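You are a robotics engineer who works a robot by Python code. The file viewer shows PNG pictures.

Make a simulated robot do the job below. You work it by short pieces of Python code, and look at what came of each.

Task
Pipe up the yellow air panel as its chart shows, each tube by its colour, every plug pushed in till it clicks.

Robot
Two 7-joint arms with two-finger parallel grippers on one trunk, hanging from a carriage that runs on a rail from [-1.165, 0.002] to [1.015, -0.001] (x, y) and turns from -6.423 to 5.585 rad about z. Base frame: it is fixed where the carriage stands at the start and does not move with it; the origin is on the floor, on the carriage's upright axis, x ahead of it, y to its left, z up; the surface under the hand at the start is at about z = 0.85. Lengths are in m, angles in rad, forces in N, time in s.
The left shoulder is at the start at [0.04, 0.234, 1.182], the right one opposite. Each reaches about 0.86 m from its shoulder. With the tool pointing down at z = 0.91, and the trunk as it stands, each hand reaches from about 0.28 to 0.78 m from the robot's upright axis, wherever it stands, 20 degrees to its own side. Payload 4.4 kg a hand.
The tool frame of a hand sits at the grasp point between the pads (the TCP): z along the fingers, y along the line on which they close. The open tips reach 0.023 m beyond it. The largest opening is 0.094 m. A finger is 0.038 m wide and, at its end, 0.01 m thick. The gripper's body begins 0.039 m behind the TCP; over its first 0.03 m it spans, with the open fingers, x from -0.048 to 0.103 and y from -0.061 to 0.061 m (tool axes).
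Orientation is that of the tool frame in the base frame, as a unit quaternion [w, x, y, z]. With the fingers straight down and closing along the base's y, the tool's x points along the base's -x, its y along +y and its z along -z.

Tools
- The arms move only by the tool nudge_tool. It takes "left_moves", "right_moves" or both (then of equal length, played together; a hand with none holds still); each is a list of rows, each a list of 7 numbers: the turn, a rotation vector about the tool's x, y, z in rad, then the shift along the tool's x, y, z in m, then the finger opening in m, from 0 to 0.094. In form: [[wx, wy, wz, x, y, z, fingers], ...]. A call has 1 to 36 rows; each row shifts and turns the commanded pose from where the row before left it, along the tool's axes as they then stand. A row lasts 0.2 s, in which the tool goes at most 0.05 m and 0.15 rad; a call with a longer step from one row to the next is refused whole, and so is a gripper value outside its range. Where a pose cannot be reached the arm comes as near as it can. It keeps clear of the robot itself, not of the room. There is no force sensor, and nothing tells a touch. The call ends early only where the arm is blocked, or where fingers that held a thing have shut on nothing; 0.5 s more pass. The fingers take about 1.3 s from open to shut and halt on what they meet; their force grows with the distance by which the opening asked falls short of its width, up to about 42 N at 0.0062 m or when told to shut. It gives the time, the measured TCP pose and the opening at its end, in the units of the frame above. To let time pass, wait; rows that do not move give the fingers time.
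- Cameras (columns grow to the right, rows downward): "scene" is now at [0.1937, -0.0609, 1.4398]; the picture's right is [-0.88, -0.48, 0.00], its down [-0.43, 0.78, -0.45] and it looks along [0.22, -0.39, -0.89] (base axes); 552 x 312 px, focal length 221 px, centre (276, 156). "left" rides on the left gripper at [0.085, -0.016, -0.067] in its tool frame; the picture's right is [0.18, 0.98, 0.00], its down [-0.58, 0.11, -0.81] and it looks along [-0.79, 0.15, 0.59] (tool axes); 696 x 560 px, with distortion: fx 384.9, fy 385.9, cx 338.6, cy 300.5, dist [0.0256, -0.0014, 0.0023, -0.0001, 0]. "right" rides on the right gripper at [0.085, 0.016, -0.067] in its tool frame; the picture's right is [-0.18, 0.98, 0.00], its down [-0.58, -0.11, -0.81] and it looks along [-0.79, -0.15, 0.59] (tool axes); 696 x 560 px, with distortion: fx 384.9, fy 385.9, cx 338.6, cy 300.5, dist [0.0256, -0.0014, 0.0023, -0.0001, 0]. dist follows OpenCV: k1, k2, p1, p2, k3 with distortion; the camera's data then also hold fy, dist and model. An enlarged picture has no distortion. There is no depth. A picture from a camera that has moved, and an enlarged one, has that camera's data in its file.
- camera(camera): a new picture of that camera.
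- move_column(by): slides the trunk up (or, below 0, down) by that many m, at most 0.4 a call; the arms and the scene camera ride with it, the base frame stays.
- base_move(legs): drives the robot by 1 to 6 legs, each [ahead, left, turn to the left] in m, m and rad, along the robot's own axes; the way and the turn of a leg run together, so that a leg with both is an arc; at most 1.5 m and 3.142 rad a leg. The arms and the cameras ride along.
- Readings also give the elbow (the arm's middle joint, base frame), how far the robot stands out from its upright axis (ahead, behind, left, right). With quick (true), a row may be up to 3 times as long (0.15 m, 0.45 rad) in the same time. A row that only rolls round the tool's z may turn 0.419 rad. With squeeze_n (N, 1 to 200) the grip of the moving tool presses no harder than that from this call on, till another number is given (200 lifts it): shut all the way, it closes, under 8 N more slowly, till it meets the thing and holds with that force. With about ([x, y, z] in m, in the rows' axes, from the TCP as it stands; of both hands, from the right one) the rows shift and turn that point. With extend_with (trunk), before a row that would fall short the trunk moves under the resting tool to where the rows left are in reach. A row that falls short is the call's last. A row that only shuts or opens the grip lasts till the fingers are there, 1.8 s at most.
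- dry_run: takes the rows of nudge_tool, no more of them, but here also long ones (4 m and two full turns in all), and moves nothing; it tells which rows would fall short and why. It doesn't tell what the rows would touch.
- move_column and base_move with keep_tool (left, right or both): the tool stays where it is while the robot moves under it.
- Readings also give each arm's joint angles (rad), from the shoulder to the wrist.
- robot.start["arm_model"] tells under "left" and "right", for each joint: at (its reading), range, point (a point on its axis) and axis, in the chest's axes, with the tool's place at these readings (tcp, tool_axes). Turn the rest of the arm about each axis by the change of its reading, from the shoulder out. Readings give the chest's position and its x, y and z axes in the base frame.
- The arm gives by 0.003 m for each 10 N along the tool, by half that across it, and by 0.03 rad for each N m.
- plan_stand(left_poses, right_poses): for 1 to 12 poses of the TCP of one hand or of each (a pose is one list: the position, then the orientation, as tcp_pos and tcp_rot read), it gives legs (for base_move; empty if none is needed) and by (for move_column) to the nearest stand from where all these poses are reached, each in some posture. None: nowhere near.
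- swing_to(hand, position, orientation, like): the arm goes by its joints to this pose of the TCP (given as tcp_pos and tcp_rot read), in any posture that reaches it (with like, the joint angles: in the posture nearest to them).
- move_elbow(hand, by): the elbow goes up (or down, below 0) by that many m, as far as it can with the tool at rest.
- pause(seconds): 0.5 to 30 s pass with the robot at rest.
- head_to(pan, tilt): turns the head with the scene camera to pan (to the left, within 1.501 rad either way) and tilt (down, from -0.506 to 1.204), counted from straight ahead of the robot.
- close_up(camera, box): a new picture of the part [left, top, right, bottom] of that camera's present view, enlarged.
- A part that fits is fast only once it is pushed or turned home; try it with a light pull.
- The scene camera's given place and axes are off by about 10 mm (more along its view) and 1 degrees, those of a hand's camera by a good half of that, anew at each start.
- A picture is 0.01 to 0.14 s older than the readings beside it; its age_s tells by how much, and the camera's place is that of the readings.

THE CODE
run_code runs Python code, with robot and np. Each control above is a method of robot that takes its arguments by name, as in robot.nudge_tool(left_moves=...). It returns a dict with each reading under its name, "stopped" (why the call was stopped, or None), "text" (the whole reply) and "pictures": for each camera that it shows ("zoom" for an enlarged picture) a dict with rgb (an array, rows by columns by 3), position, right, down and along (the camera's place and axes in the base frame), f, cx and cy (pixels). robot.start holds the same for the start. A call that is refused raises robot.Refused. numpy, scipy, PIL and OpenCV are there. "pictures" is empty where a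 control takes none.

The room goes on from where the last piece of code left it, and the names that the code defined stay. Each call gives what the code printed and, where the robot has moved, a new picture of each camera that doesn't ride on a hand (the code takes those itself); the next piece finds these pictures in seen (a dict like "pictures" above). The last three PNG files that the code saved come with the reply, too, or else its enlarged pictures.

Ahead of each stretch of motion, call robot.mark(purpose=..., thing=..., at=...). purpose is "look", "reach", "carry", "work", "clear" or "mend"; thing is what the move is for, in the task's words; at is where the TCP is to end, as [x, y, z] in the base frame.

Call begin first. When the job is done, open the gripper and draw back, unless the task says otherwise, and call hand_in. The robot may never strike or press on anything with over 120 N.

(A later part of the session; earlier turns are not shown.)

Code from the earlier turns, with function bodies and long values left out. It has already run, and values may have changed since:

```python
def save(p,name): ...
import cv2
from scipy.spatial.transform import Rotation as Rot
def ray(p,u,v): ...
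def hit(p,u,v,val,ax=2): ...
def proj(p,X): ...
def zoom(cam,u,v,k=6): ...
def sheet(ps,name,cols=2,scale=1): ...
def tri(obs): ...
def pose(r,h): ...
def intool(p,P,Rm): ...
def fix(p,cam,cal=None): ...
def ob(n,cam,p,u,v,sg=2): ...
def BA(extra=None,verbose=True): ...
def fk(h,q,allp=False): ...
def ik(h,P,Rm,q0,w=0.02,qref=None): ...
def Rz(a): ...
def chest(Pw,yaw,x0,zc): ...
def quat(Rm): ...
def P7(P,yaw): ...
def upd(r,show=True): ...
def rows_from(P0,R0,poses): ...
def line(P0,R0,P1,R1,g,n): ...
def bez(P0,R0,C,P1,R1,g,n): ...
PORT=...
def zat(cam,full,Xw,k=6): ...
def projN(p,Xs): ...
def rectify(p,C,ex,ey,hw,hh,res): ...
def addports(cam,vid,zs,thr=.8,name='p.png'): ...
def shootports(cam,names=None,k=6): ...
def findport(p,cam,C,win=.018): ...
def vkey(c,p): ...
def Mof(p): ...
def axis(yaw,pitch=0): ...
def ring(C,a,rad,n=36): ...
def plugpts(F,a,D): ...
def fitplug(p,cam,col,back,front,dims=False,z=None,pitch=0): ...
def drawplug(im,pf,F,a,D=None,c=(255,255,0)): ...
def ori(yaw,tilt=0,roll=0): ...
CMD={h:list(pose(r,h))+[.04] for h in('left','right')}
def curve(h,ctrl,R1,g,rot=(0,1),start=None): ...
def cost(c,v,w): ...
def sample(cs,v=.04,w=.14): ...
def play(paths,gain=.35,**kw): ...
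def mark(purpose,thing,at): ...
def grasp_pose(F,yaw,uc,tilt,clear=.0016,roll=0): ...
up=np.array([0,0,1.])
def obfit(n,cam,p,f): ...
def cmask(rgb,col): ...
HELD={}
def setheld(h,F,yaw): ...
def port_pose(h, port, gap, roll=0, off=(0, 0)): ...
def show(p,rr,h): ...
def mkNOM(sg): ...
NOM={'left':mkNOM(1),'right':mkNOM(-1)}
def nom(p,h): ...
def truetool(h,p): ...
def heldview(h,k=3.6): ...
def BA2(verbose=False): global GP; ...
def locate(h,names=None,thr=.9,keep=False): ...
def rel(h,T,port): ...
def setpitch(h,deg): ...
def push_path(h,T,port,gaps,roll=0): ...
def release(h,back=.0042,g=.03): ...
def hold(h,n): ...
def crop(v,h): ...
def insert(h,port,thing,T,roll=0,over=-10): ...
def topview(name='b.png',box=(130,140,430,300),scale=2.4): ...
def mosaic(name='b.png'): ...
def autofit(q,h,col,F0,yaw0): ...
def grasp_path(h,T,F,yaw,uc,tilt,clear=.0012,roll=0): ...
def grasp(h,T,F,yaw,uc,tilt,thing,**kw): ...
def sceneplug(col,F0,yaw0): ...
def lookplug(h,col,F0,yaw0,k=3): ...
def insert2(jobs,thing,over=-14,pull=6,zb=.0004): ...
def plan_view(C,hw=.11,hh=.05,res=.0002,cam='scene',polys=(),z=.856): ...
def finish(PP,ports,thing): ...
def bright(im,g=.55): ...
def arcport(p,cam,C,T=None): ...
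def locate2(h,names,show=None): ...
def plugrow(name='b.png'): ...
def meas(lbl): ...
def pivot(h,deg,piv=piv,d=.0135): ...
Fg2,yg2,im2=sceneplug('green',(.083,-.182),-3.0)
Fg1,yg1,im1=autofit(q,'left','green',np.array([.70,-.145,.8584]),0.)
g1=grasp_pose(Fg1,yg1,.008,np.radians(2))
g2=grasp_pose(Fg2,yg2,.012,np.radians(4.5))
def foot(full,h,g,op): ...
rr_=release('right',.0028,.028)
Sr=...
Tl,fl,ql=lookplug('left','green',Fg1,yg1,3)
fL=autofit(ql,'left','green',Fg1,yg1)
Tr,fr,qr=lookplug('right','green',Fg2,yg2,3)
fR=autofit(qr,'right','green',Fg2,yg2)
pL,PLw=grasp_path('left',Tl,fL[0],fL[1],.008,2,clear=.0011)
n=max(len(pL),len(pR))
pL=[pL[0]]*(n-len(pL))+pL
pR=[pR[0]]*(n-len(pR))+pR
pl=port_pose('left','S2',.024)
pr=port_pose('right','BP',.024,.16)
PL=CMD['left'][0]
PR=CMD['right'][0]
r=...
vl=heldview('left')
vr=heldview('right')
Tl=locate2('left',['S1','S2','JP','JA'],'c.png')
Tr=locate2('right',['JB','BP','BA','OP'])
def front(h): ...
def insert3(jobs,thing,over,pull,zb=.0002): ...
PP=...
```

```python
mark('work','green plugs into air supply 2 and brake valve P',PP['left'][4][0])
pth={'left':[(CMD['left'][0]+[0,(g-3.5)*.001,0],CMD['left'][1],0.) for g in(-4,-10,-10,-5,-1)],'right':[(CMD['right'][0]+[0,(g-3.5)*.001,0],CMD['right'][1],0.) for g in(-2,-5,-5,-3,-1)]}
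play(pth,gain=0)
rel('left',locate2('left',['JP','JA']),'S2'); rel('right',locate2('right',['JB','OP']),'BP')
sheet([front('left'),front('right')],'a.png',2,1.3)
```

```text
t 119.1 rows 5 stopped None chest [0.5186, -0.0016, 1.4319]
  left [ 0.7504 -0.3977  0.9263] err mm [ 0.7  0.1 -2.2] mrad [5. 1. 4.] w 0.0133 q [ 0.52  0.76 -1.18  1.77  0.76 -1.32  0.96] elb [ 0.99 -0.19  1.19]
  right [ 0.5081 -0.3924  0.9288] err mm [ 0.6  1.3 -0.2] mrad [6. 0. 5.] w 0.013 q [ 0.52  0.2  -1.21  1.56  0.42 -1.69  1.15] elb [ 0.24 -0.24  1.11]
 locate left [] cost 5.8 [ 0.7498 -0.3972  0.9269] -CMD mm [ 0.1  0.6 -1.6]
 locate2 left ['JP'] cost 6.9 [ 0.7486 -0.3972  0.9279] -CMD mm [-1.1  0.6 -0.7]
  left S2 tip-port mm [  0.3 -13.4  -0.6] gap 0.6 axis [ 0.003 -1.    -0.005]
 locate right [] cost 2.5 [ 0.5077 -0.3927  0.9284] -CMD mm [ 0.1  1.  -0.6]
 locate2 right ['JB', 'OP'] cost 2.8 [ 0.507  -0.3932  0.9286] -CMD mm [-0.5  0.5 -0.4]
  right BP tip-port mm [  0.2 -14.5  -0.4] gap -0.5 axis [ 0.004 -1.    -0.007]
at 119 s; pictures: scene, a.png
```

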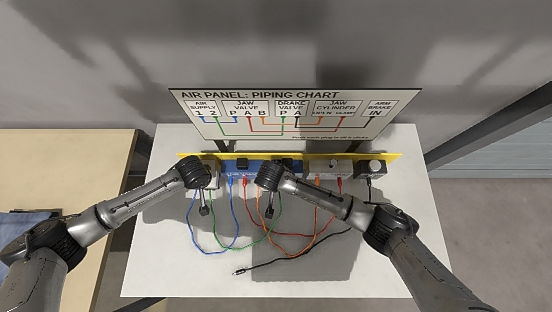

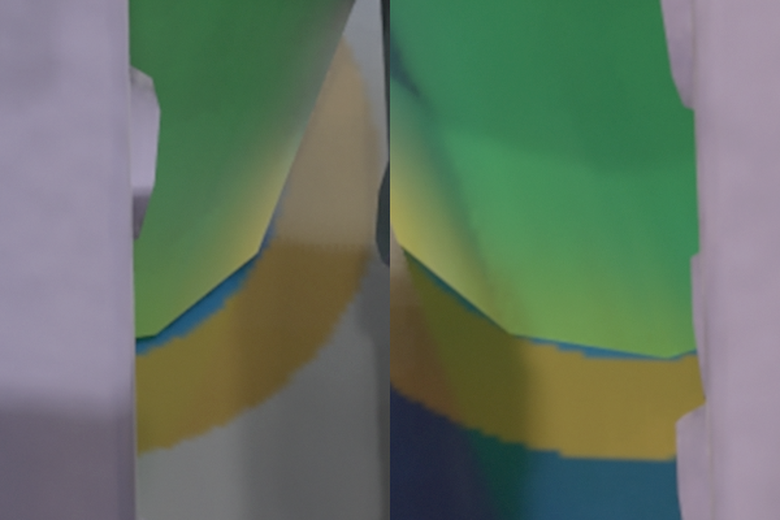

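```python
def step_over(jobs,thing,back=.03,hi=.055):
    cs={}; pre={}
    for h,port in jobs.items():
        P,Rm,_=CMD[h]; pre[h]=[(P,Rm,.028)]
        HELD[h]=(np.array([-.027,0,.017]),None); setpitch(h,15); tp=port_pose(h,port,.0009)
        cs[h]=curve(h,[P+[0,back,hi],tp[0]+[0,back*.7,hi],tp[0]],tp[1],.028,(0.05,.7),start=pre[h][0])
    S=sample(cs,v=.03); mark('mend',thing,S[list(jobs)[0]][-1][0])
    return play({h:pre[h]+S[h] for h in jobs},gain=.3)
r=step_over({'left':'JP','right':'OP'},'blue plug in jaw valve P, orange plug in jaw cylinder OPEN')
Tl=locate2('left',['S2','JP','JA','JB']); rel('left',Tl,'JP'); Tr=locate2('right',['BA','OP','CL']); rel('right',Tr,'OP')
sheet([heldview('left')[0],heldview('right')[0]],'a.png'); plugrow()
```

```text
t 122.4 rows 9 stopped None chest [0.5185, -0.0019, 1.432]
  left [ 0.679  -0.395   0.9193] err mm [ 0.3 -1.  -1. ] mrad [-1. -1.  0.] w 0.0283 q [ 0.48  0.64 -1.24  1.82  0.42 -1.3   1.16] elb [ 0.96 -0.19  1.16]
  right [ 0.3688 -0.3952  0.9197] err mm [-0.7 -1.3 -0.6] mrad [ 2. -2. -3.] w 0.0282 q [ 0.4   0.6  -1.14  1.83  0.38 -1.34  1.11] elb [ 0.1  -0.18  1.14]
 locate left [] cost 6.9 [ 0.6785 -0.3941  0.9199] -CMD mm [-0.3  0.2 -0. ]
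 locate2 left ['S2', 'JP', 'JA', 'JB'] cost 7.6 [ 0.6784 -0.3943  0.921 ] -CMD mm [-0.4  0.   1.1]
  left JP tip-port mm [ -0.3 -13.4   0.9] gap 0.6 axis [ 0.001 -1.     0.002]
 locate right ['BA'] cost 3.5 [ 0.3692 -0.3949  0.9208] -CMD mm [-0.1 -0.6  0.7]
 locate2 right ['BA', 'OP', 'CL'] cost 3.7 [ 0.3688 -0.3942  0.9213] -CMD mm [-0.5  0.1  1.2]
  right OP tip-port mm [ -0.8 -13.4   0.9] gap 0.6 axis [-0.003 -1.    -0.002]
at 122 s; pictures: scene, a.png, b.png
```

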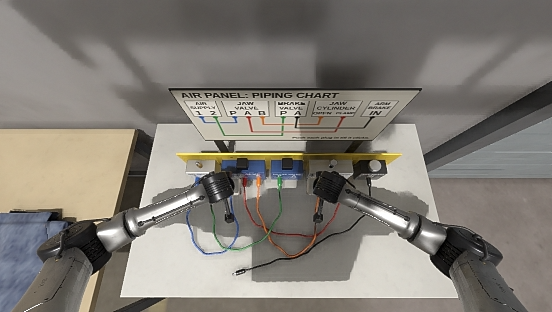

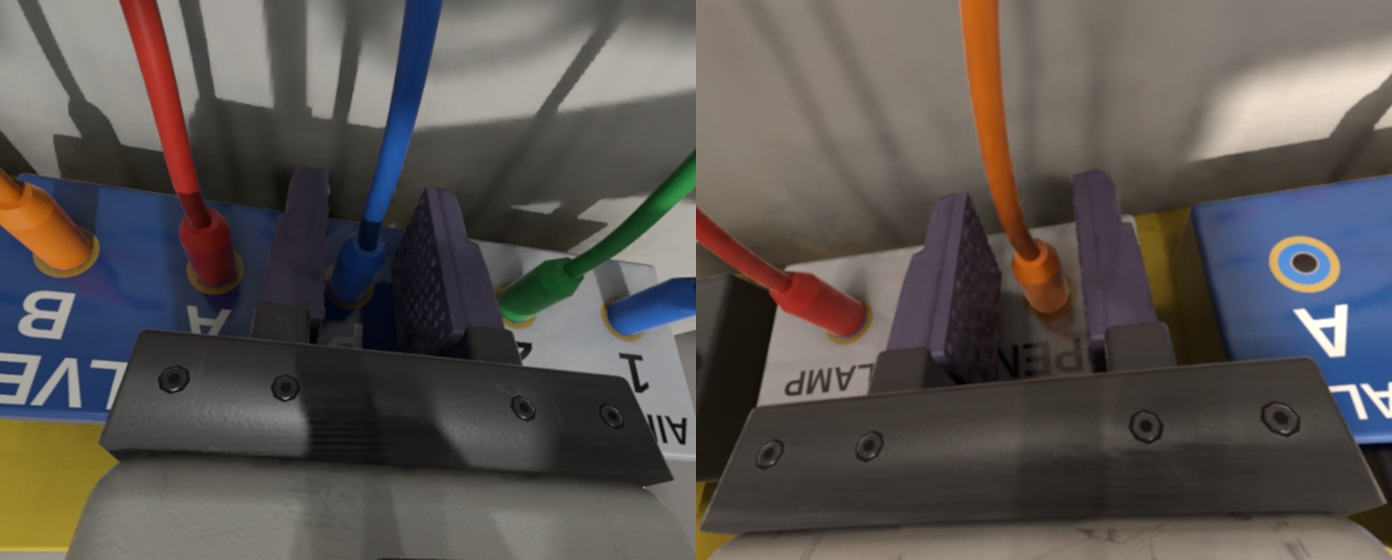

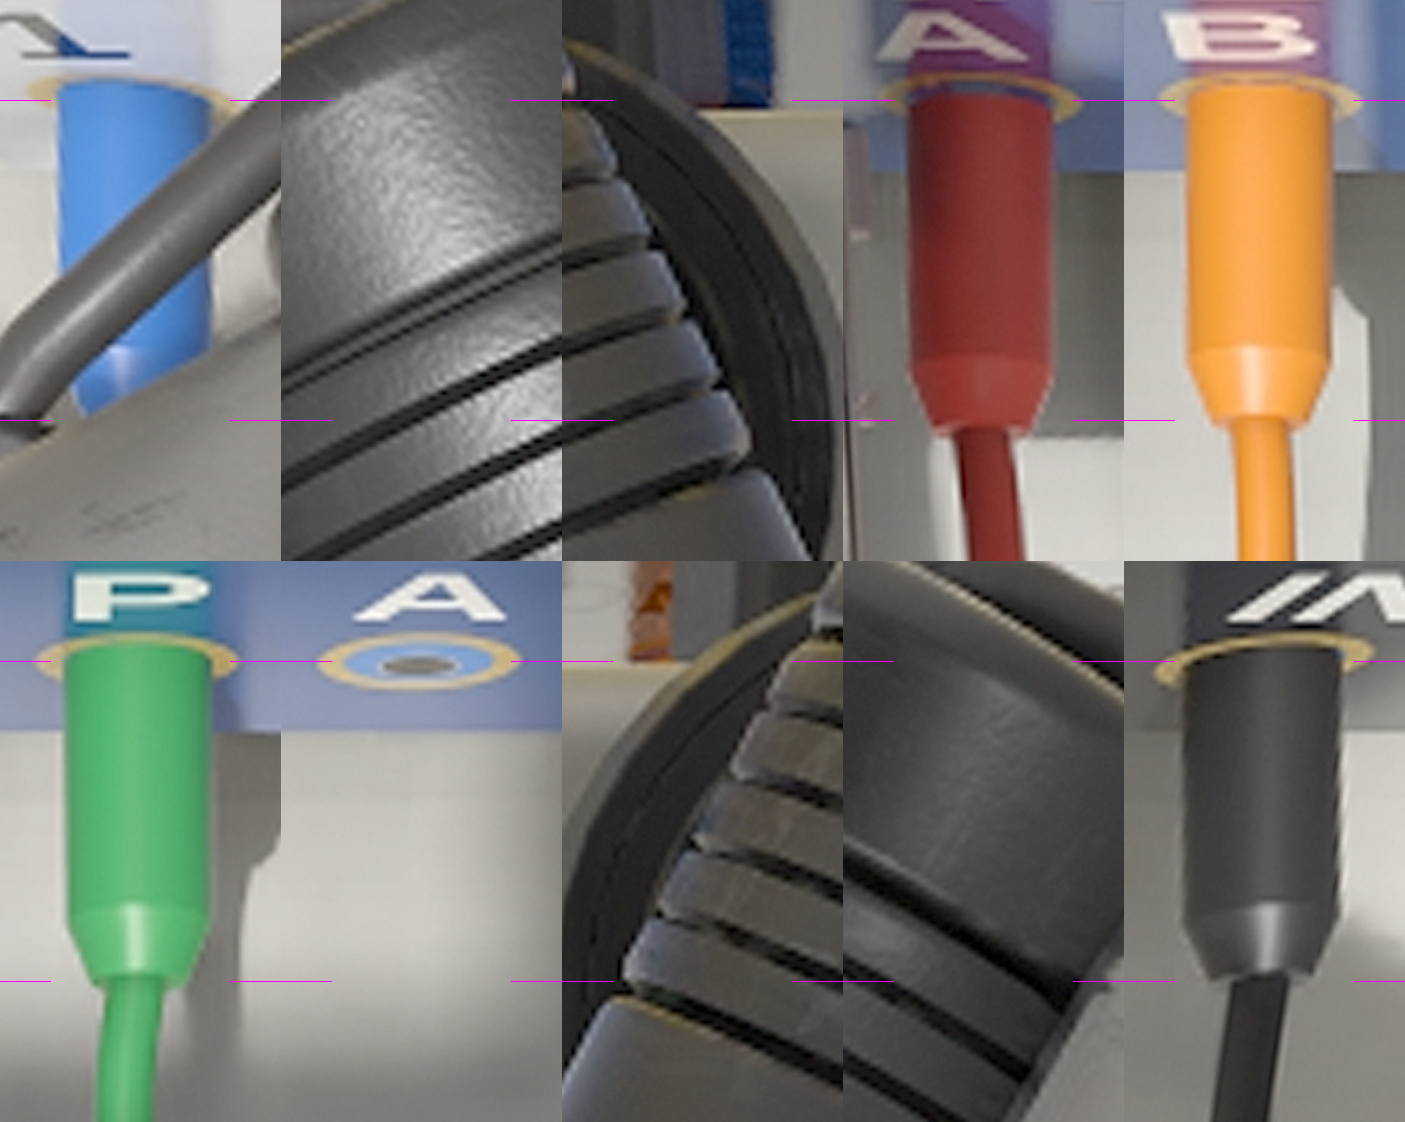

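```python
def portzoom(h,n,k=9):
    full=robot.camera(camera=h)['pictures'][h]; im=bright(zat(h,full,PORT[n],k)['rgb'][80:480,150:550],.7).copy(); cv2.putText(im,n,(5,25),0,.8,(0,255,0),2); return im
def repress(jobs,thing):
    pth={}; h0=list(jobs)[0]
    for h,(port,T) in jobs.items():
        P,Rm,_=CMD[h]; P=P-[(T[0]+T[1]@HELD[h][0]-PORT[port])[0],0,0]
        pth[h]=[(P,Rm,.028),(P,Rm,0.)]+[(P+[0,g*.001,0],Rm,0.) for g in(-5,-10,-13,-13,-8,-4,-2)]
    mark('mend',thing,CMD[h0][0])
    play({h:p[:5] for h,p in pth.items()},gain=0); a=[front(h) for h in jobs]
    play({h:p[6:] for h,p in pth.items()},gain=0); return a+[front(h) for h in jobs]
pre=[portzoom('left',n) for n in('S1','S2','JP')]+[portzoom('right','OP')]; sheet(pre,'b.png',4,.9)
sheet(repress({'left':('JP',Tl),'right':('OP',Tr)},'blue plug in jaw valve P, orange plug in jaw cylinder OPEN'),'a.png',4)
```

```text
t 124.2 rows 5 stopped None chest [0.5175, 0.0027, 1.4325]
  left [ 0.6802 -0.3946  0.9193] err mm [ 1.1 12.7 -0.7] mrad [ 5. -1.  2.] w 0.0135 q [ 0.49  0.63 -1.23  1.81  0.43 -1.3   1.14] elb [ 0.95 -0.2   1.15]
  right [ 0.3711 -0.3949  0.9183] err mm [ 1.  12.4 -1.8] mrad [ 9.  0. -1.] w 0.0134 q [ 0.41  0.6  -1.13  1.81  0.39 -1.34  1.1 ] elb [ 0.1  -0.19  1.14]
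t 125.0 rows 3 stopped None chest [0.5179, -0.0006, 1.4307]
  left [ 0.6801 -0.3945  0.9192] err mm [ 1.   1.8 -0.8] mrad [-0. -3.  6.] w 0.0135 q [ 0.48  0.63 -1.23  1.82  0.42 -1.3   1.15] elb [ 0.95 -0.19  1.16]
  right [ 0.3711 -0.3949  0.9182] err mm [ 1.   1.4 -1.9] mrad [ 7.  2. -1.] w 0.0134 q [ 0.4   0.6  -1.13  1.82  0.38 -1.35  1.1 ] elb [ 0.1  -0.18  1.14]
at 125 s; pictures: scene, b.png, a.png
```

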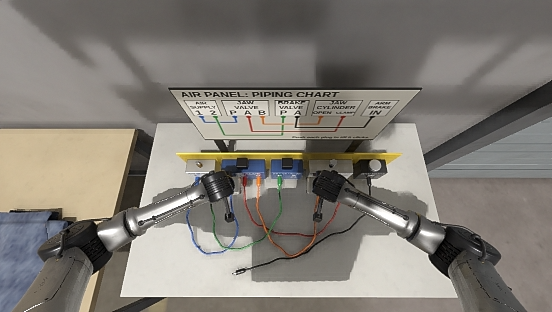

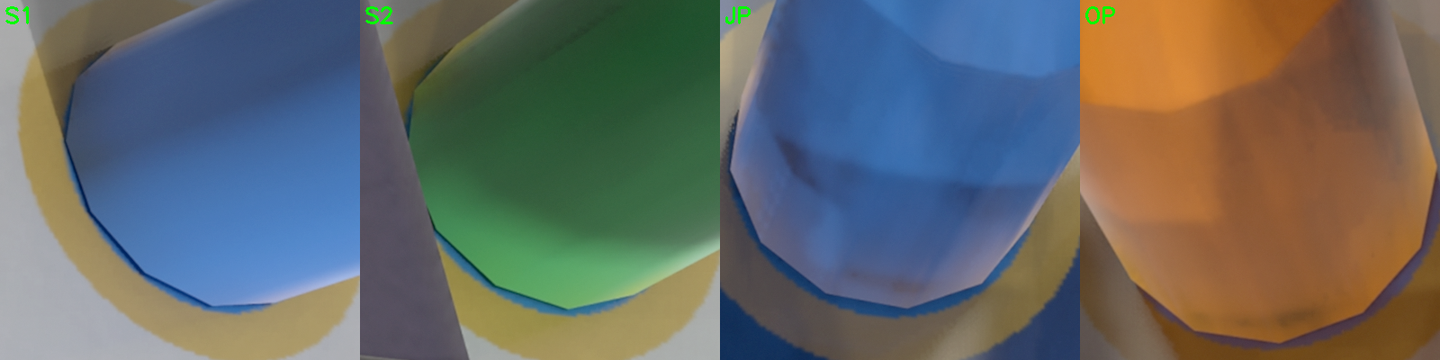

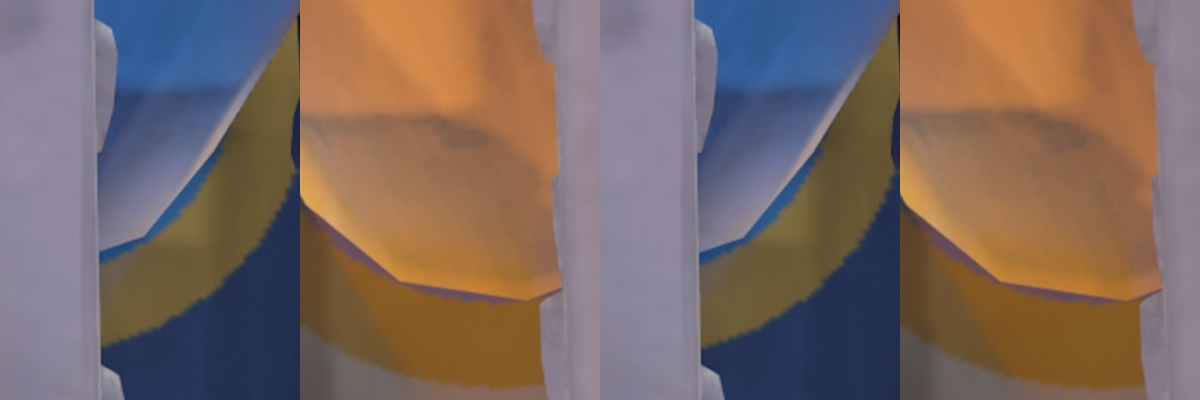

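```python
for h in CMD: pass
r=step_over({'left':'JA','right':'CL'},'red plugs in jaw valve A and jaw cylinder CLAMP',back=.02,hi=.06)
Tl=locate2('left',['S2','JP','JA','JB']); rel('left',Tl,'JA'); Tr=locate2('right',['OP','CL','IN']); rel('right',Tr,'CL')
sheet([portzoom('left',n) for n in('S2','JP','JA','JB')]+[portzoom('right',n) for n in('OP','CL','IN')],'b.png',4,.9)
sheet([heldview('left')[0],heldview('right')[0]],'a.png')
```

```text
t 127.7 rows 8 stopped None chest [0.5187, -0.0005, 1.4303]
  left [ 0.6278 -0.3922  0.9209] err mm [-0.9  1.8  0.6] mrad [-1. -1.  3.] w 0.0287 q [ 0.49  0.52 -1.26  1.78  0.38 -1.37  1.19] elb [ 0.91 -0.21  1.14]
  right [ 0.2909 -0.3941  0.9194] err mm [ 1.4 -0.2 -0.9] mrad [ 2. -1.  4.] w 0.0285 q [ 0.36  0.78 -1.09  1.86  0.46 -1.22  1.04] elb [ 0.04 -0.16  1.17]
 locate left [] cost 1.6 [ 0.6278 -0.3924  0.9206] -CMD mm [-0.7  1.1  0.2]
 locate2 left ['S2', 'JA', 'JB'] cost 2.7 [ 0.6275 -0.3929  0.9212] -CMD mm [-1.   0.6  0.7]
  left JA tip-port mm [ -1.1 -12.    0.9] gap 2.0 axis [ 0.003 -1.    -0.001]
 locate right [] cost 2.0 [ 0.2912 -0.3942  0.9198] -CMD mm [ 1.2 -0.2 -0.2]
 locate2 right ['OP', 'CL', 'IN'] cost 4.7 [ 0.2907 -0.3933  0.9209] -CMD mm [0.8 0.6 0.9]
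  right CL tip-port mm [  1.3 -12.5   0.6] gap 1.5 axis [ 0.002 -1.    -0.002]
at 128 s; pictures: scene, b.png, a.png
```

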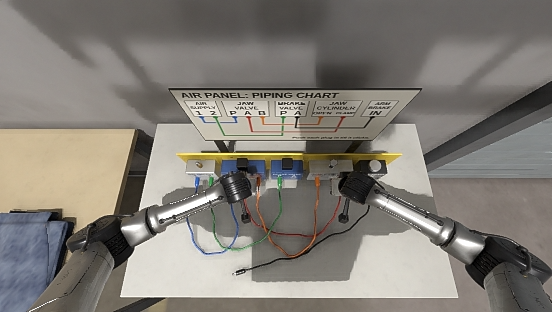

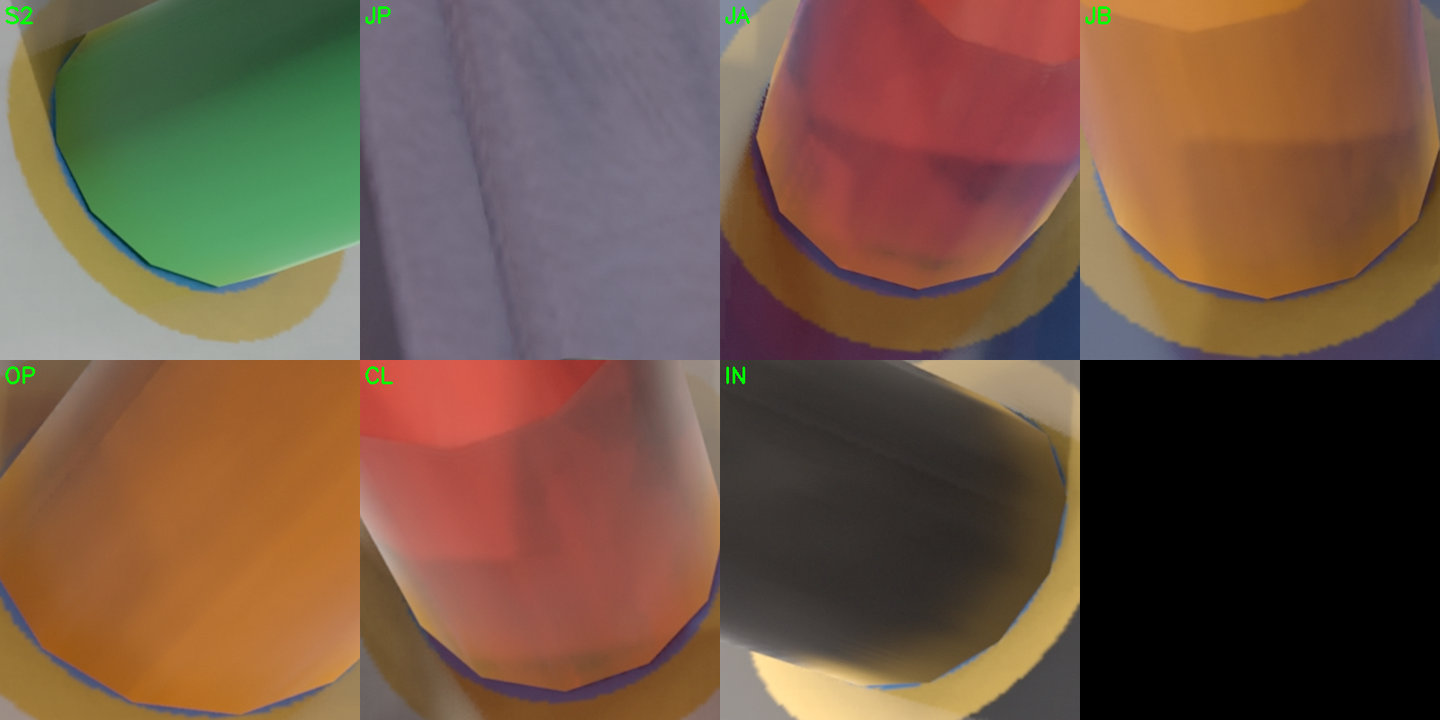

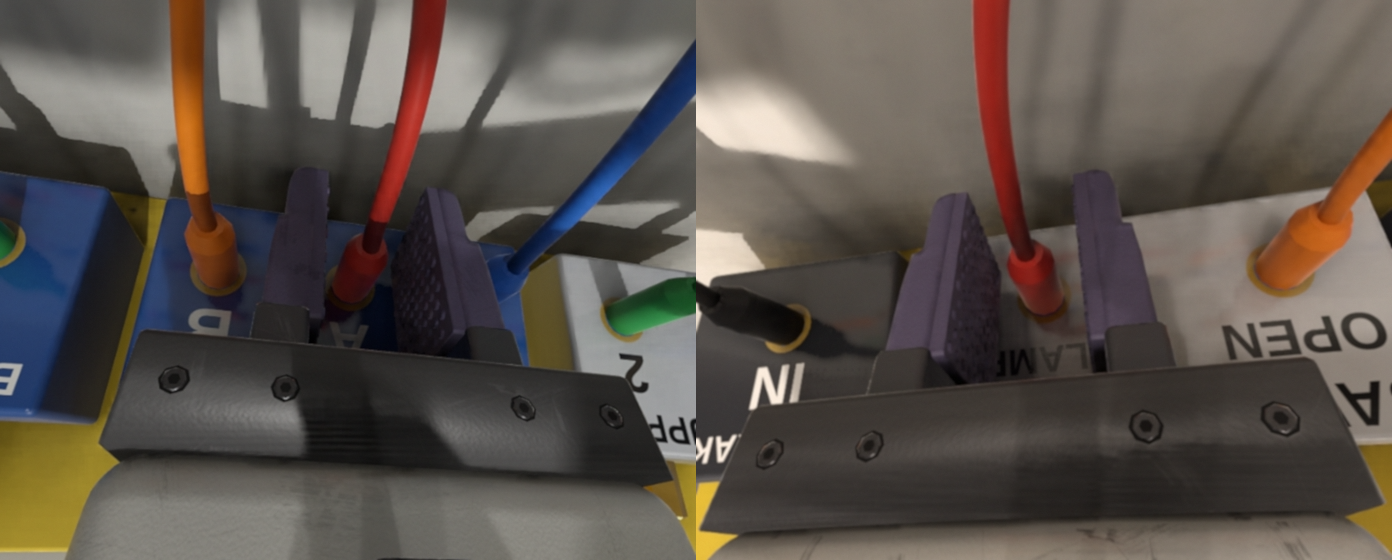

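```python
sheet(repress({'left':('JA',Tl),'right':('CL',Tr)},'red plugs in jaw valve A and jaw cylinder CLAMP'),'a.png',4)
sheet([plan_view((.63,-.125),z=.858)],'b.png',1)
```

```text
t 129.4 rows 5 stopped None chest [0.5177, 0.0017, 1.4318]
  left [ 0.6299 -0.394   0.9204] err mm [ 0.3 12.5 -0. ] mrad [ 8. -3.  4.] w 0.0134 q [ 0.5   0.52 -1.25  1.77  0.39 -1.37  1.18] elb [ 0.91 -0.21  1.14]
  right [ 0.2899 -0.3935  0.9205] err mm [ 1.2 13.5  0.5] mrad [10.  3.  6.] w 0.0135 q [ 0.38  0.78 -1.08  1.85  0.48 -1.22  1.02] elb [ 0.04 -0.17  1.17]
t 130.2 rows 3 stopped None chest [0.5186, 0.0002, 1.4321]
  left [ 0.6299 -0.394   0.9203] err mm [ 0.3  1.5 -0.1] mrad [ 5. -1.  2.] w 0.0134 q [ 0.49  0.52 -1.25  1.78  0.39 -1.37  1.18] elb [ 0.91 -0.2   1.14]
  right [ 0.2899 -0.3934  0.9203] err mm [1.2 2.6 0.3] mrad [ 4. -0.  4.] w 0.0135 q [ 0.36  0.78 -1.08  1.86  0.46 -1.22  1.03] elb [ 0.04 -0.16  1.17]
at 130 s; pictures: scene, a.png, b.png
```

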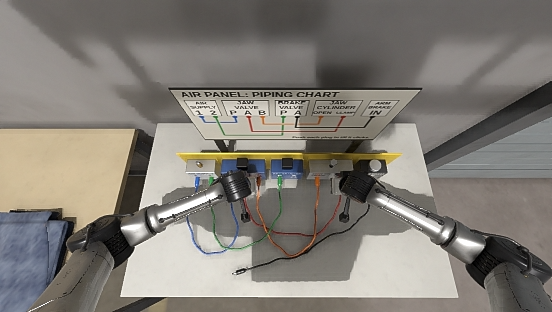

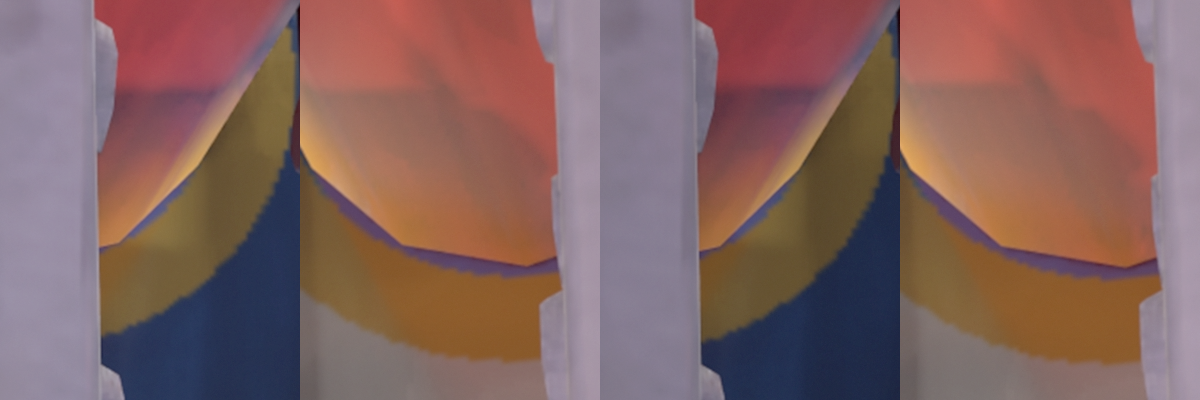

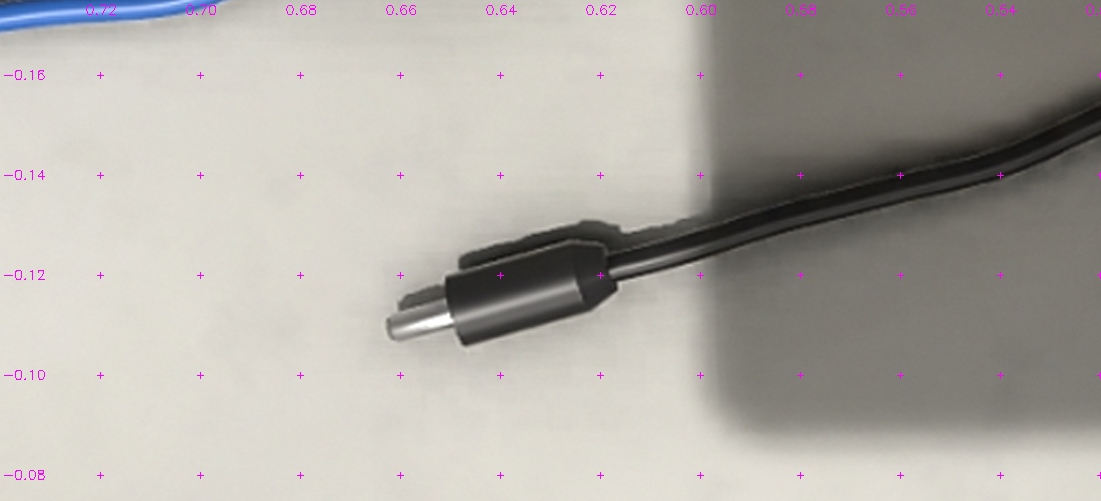

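```python
P,Rm,_=CMD['left']; st=(P,Rm,.028)
S=sample({'left':curve('left',[P+[0,.02,.055],(.655,-.325,.985)],ori(-np.pi/2,np.radians(8)),.028,start=st)},v=.03)
mark('reach','black tube, left plug',(.655,-.325,.985))
play({'left':[st]+S['left']},gain=.3)
sheet([portzoom('left',n) for n in('S1','S2','JP','JA','JB','BP')],'c.png',3,.9)
P,Rm,_=CMD['right']; P=P+[0,.002,0]; ims=[front('right')]
mark('mend','red plug in jaw cylinder CLAMP',P)
play({'right':[(P+[0,g*.001,0],Rm,0.) for g in(-8,-13)]},gain=0); ims.append(front('right'))
sheet(ims,'a.png',3,1.2); plugrow()
```

```text
t 133.1 rows 7 stopped None chest [0.5186, 0.0, 1.4325]
  left [ 0.6555 -0.3245  0.9852] err mm [0.5 0.5 0.2] mrad [-0.  2.  1.] w 0.0285 q [ 0.46  0.66 -1.23  2.11  0.51 -1.57  1.25] elb [ 0.96 -0.18  1.15]
t 133.9 rows 2 stopped None chest [0.5177, 0.0016, 1.4316]
  right [ 0.2898 -0.3936  0.9207] err mm [ 1.1 13.4  0.7] mrad [14. -2.  6.] w 0.0135 q [ 0.39  0.78 -1.1   1.85  0.48 -1.22  1.03] elb [ 0.04 -0.17  1.17]
at 134 s; pictures: scene, c.png, a.png, b.png
```

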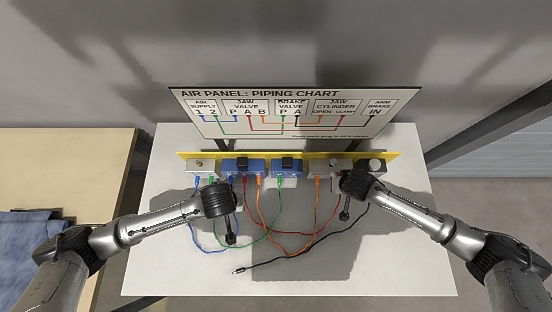

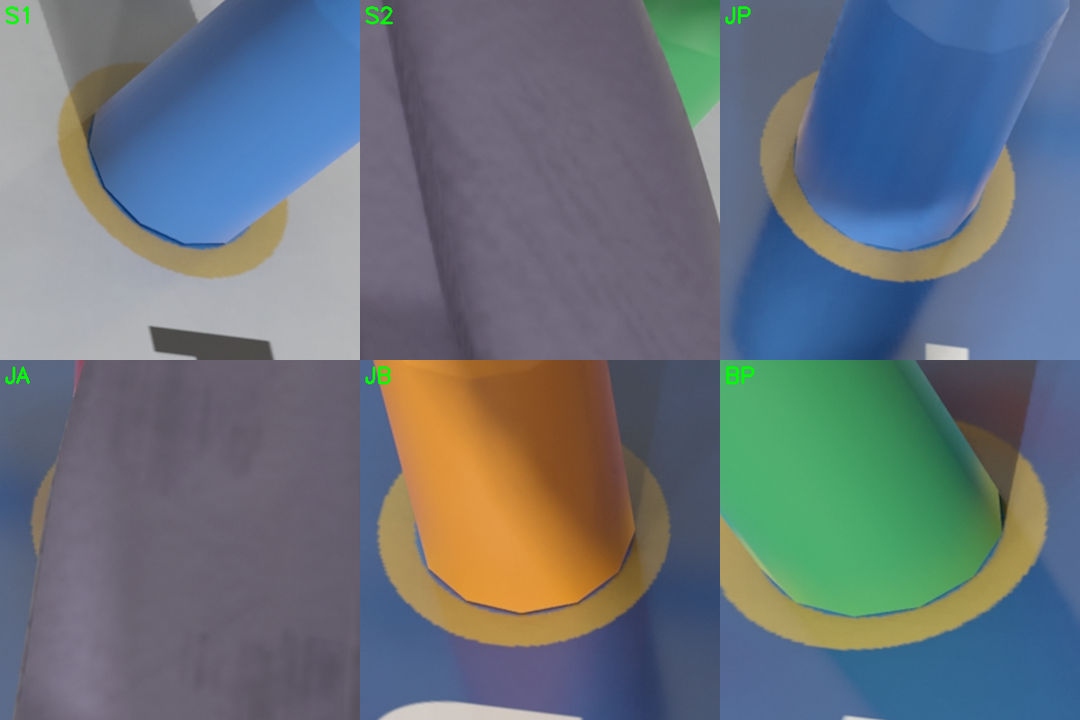

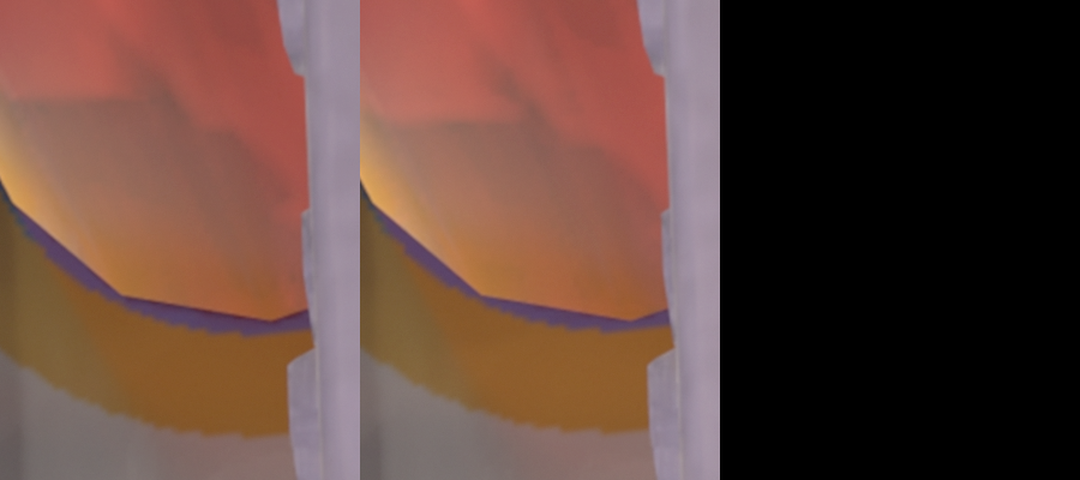

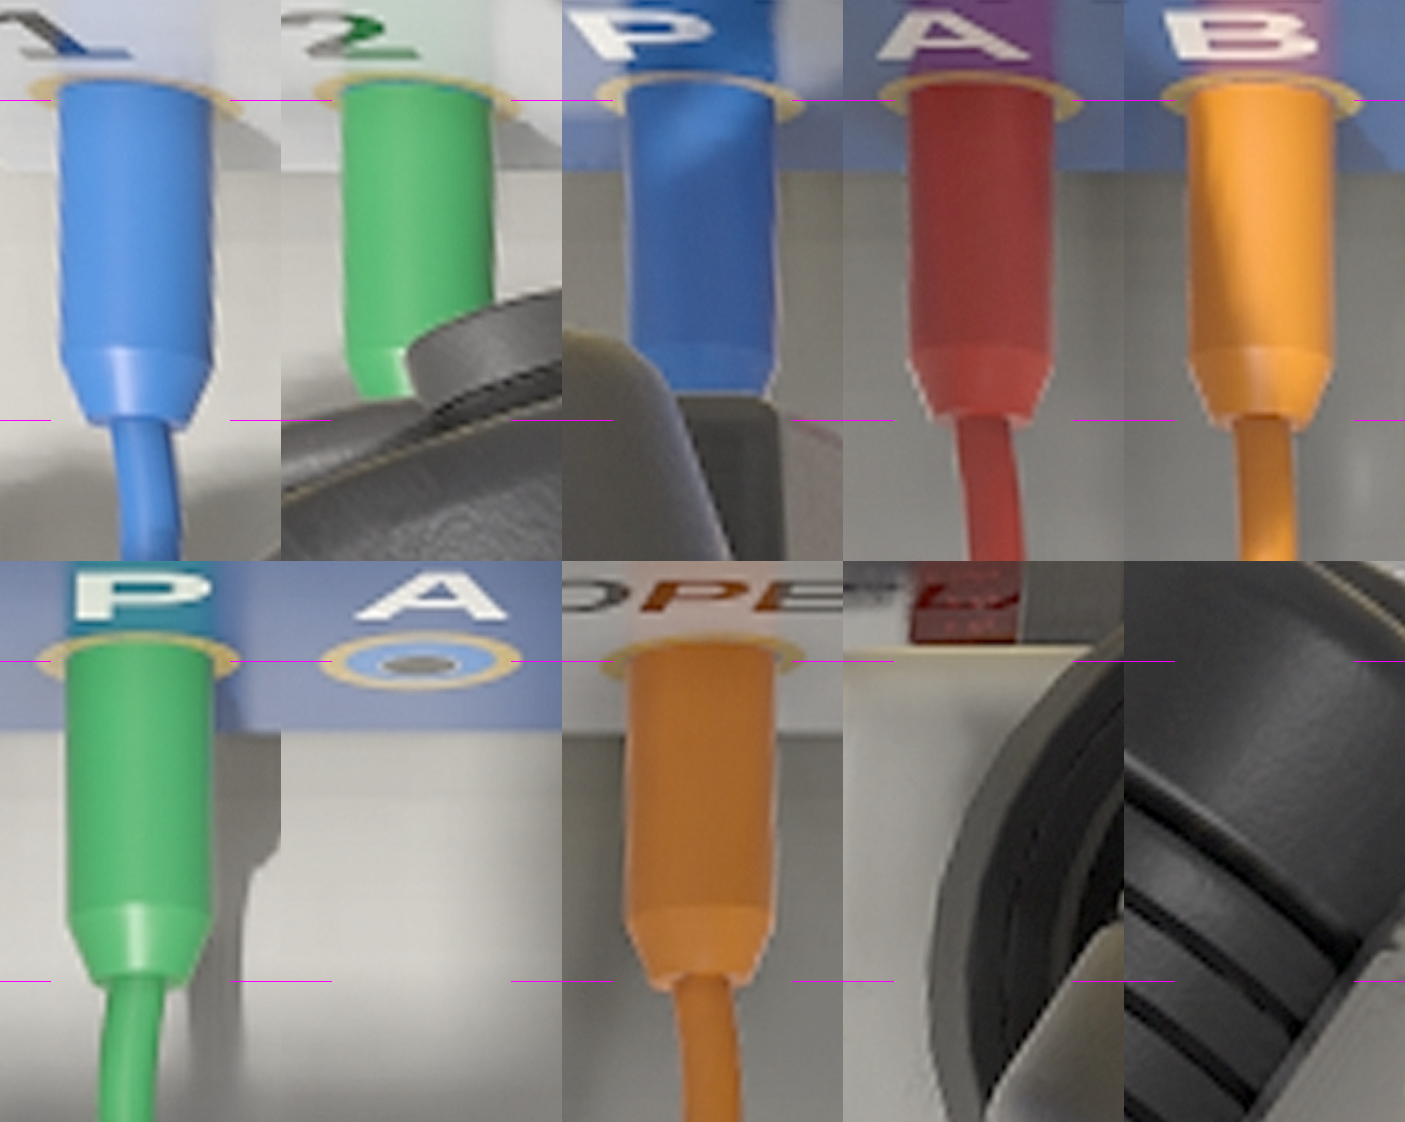

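```python
mark('clear','red plug in jaw cylinder CLAMP',P)
play({'right':[(P+[0,g*.001,0],Rm,0.) for g in(-7,-3,-.5)]+[(P+[0,-.0005,0],Rm,.028)]},gain=.2)
sheet([portzoom('right',n) for n in('OP','CL','IN')],'a.png',3,1.1)
```

```text
t 135.2 rows 4 stopped None chest [0.5185, -0.0005, 1.4317]
  right [ 0.2885 -0.3939  0.9204] err mm [-0.2  0.6  0.4] mrad [1. 2. 1.] w 0.0282 q [ 0.37  0.78 -1.1   1.86  0.46 -1.21  1.04] elb [ 0.04 -0.16  1.17]
at 135 s; pictures: scene, a.png
```

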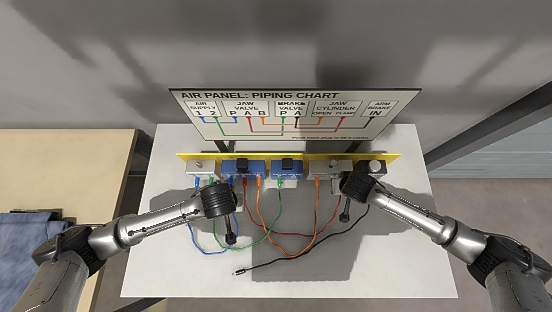

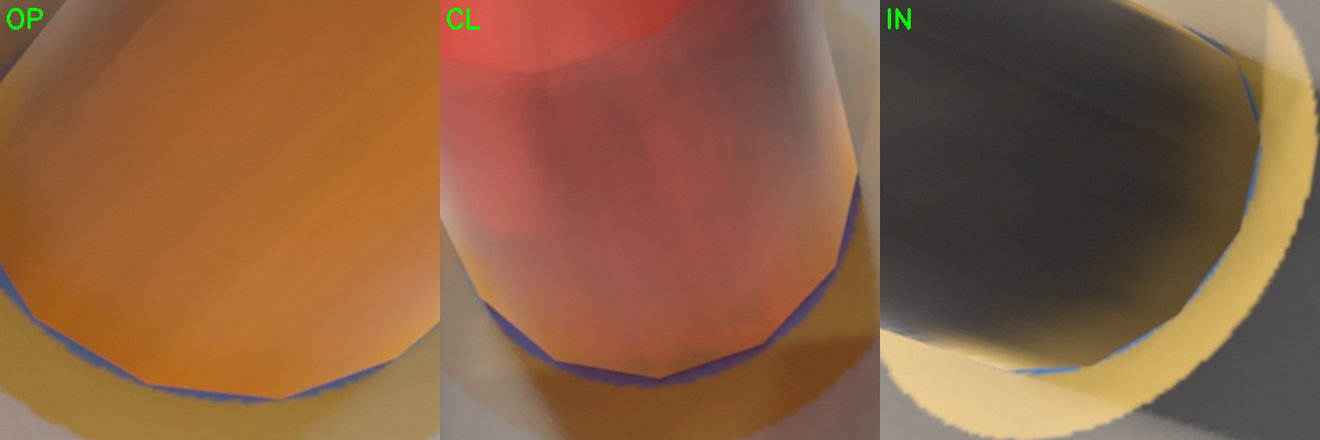

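```python
Tr=locate2('right',['OP','CL','IN']); full=robot.camera(camera='right')['pictures']['right']; ims=[]
def seatview(h,T,n,k=6):
    full=robot.camera(camera=h)['pictures'][h]
    z=zat(h,full,PORT[n]+[0,.015,0],k); q=dict(z); q['position']=T[0]+T[1]@NOM[h][0]; q['right'],q['down'],q['along']=(T[1]@NOM[h][1]).T; pf=fix(q,h)
    im=bright(z['rgb'],.7).copy()
    for d,rad in((0,.010),(0,.0075),(.026,.0075),(.032,.005)):
        uv=projN(pf,ring(PORT[n]+[0,d,0],np.array([0,1.,0]),rad,72)); cv2.polylines(im,[((uv-.5)*16).astype(np.int32)],True,(0,255,255),1,cv2.LINE_AA,4)
    return im
sheet([seatview('right',Tr,'CL'),seatview('right',Tr,'OP',5)],'a.png')
```

```text
locate right [] cost 1.5 [ 0.2882 -0.3941  0.9205] -CMD mm [-0.4  0.3  0.5]
 locate2 right ['OP', 'IN'] cost 3.5 [ 0.2879 -0.3948  0.9215] -CMD mm [-0.8 -0.4  1.4]
at 135 s; pictures: a.png
```

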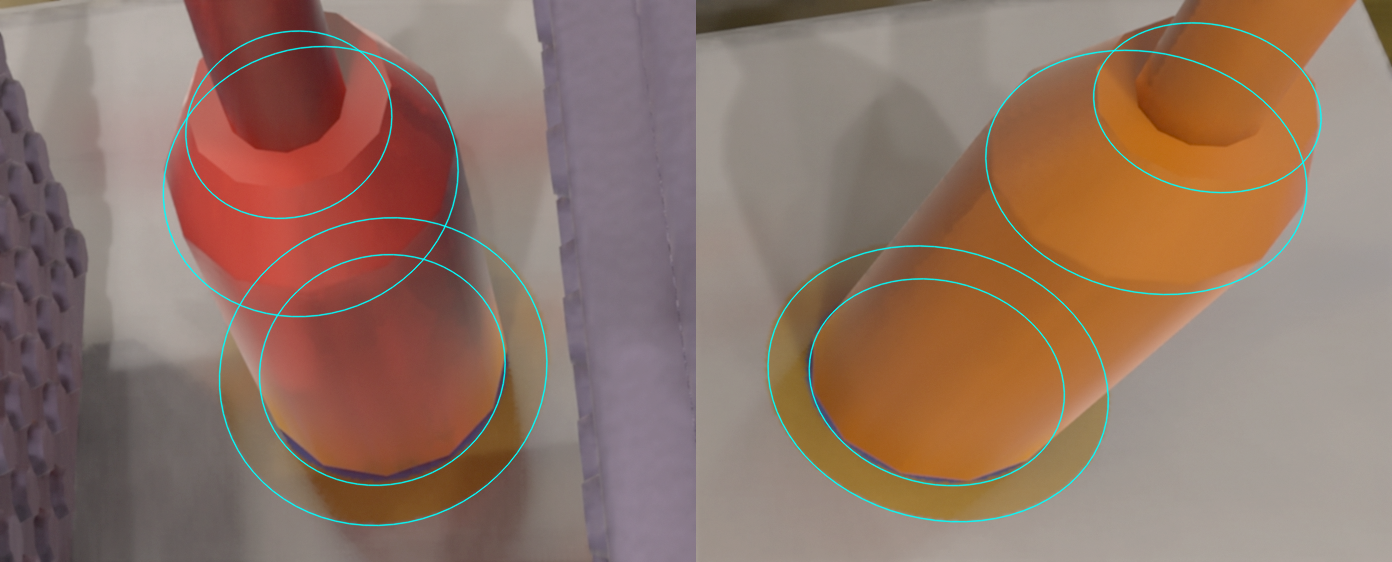

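```python
P,Rm,_=CMD['right']; P=P-[(Tr[0]+Tr[1]@HELD['right'][0]-PORT['CL'])[0]*.6,0,0]
Rx=Rot.from_rotvec([np.radians(2),0,0]).as_matrix(); P2=PORT['CL']+Rx@(P-PORT['CL'])+[0,0,.0008]; R2_=Rx@Rm
mark('mend','red plug in jaw cylinder CLAMP',P2)
play({'right':[(P,Rm,.028),(P,Rm,0.)]+[(P2+[0,g*.001,0],R2_,0.) for g in(-2,-7,-11,-11,-6,-1.5)]+[(P2+[0,-.0015,0],R2_,.028)]},gain=.2)
Tr=locate2('right',['OP','CL','IN']); sheet([seatview('right',Tr,'CL'),portzoom('right','CL')],'a.png')
```

```text
t 138.2 rows 9 stopped None chest [0.5184, -0.0005, 1.4317]
  right [ 0.2889 -0.3949  0.9222] err mm [-0.7  1.3  0.2] mrad [0. 2. 2.] w 0.0282 q [ 0.39  0.78 -1.09  1.85  0.51 -1.24  1.02] elb [ 0.04 -0.17  1.17]
 locate right [] cost 5.4 [ 0.2896 -0.3957  0.9226] -CMD mm [0.1 0.3 0.6]
 locate2 right ['OP', 'CL', 'IN'] cost 5.5 [ 0.2897 -0.3966  0.9231] -CMD mm [ 0.2 -0.7  1.1]
at 138 s; pictures: scene, a.png
```

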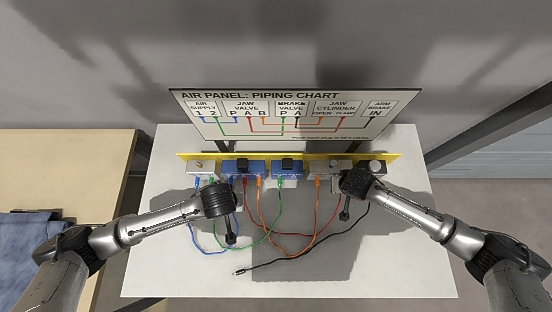

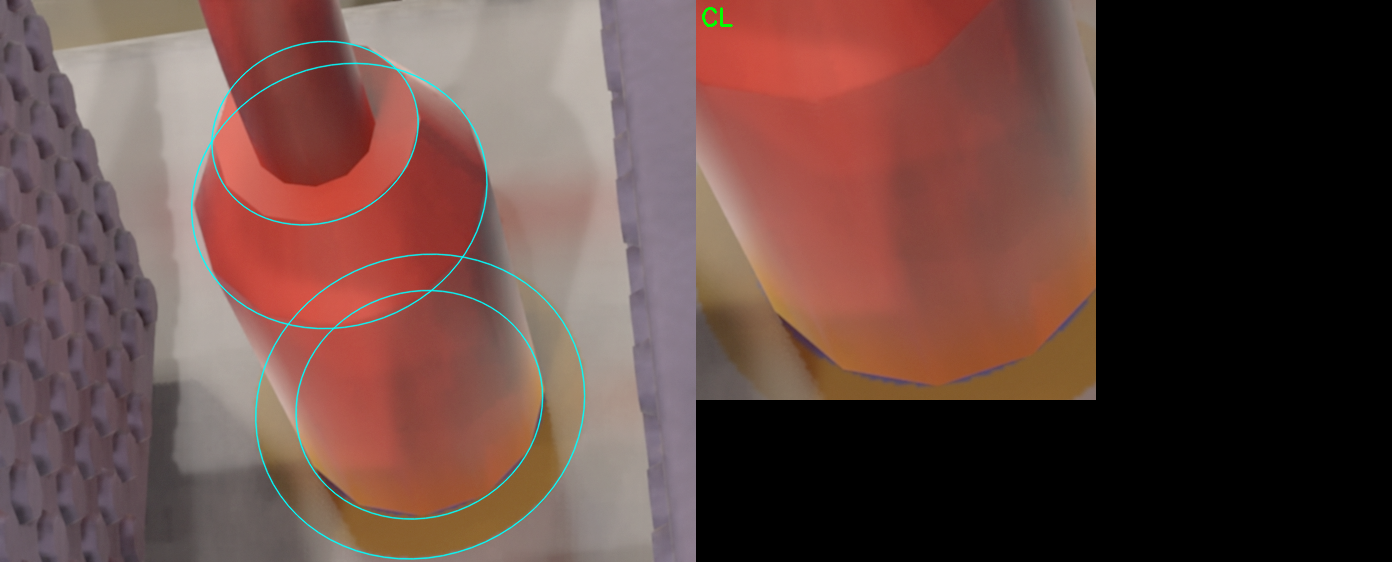

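```python
Fk=np.array([.649,-.113,.8584]); yk=.26; gk=grasp_pose(Fk,.22,.012,np.radians(4.5))
PL=CMD['left'][0]; PR=CMD['right'][0]
S=sample({'left':curve('left',[(.63,-.2,.99),gk[0]+up*.09,gk[0]+up*.014],gk[1],.028,(0,.9)),
 'right':curve('right',[PR+[0,.03,.07],(.17,-.29,1.04)],ori(-np.pi/2,.1),.028,(.2,1))})
mark('reach','black tube, left plug',gk[0])
r=play(S,gain=.2)
T,full,q=lookplug('left','black',Fk,yk,3)
sheet([full,drawplug(bright(q['rgb']),fix(q,'left'),Fk,axis(yk))],'a.png')
```

```text
t 141.7 rows 16 stopped None chest [0.5177, -0.0012, 1.4321]
  left [ 0.6184 -0.122   0.8904] err mm [ 1.4 -1.9 -0.7] mrad [-0. -4. -3.] w 0.0285 q [-0.42  0.31 -0.79  2.06 -0.14 -1.61  2.62] elb [0.85 0.09 1.09]
  right [ 0.1713 -0.2908  1.0403] err mm [ 1.3 -0.8  0.3] mrad [-5.  0.  4.] w 0.0282 q [ 0.26  1.33 -1.    2.3   0.79 -1.19  1.04] elb [-0.07 -0.09  1.33]
 locate left [] cost 2.7 [ 0.6179 -0.122   0.8908] -CMD mm [ 0.6 -1.5 -0.1]
at 142 s; pictures: scene, a.png
```

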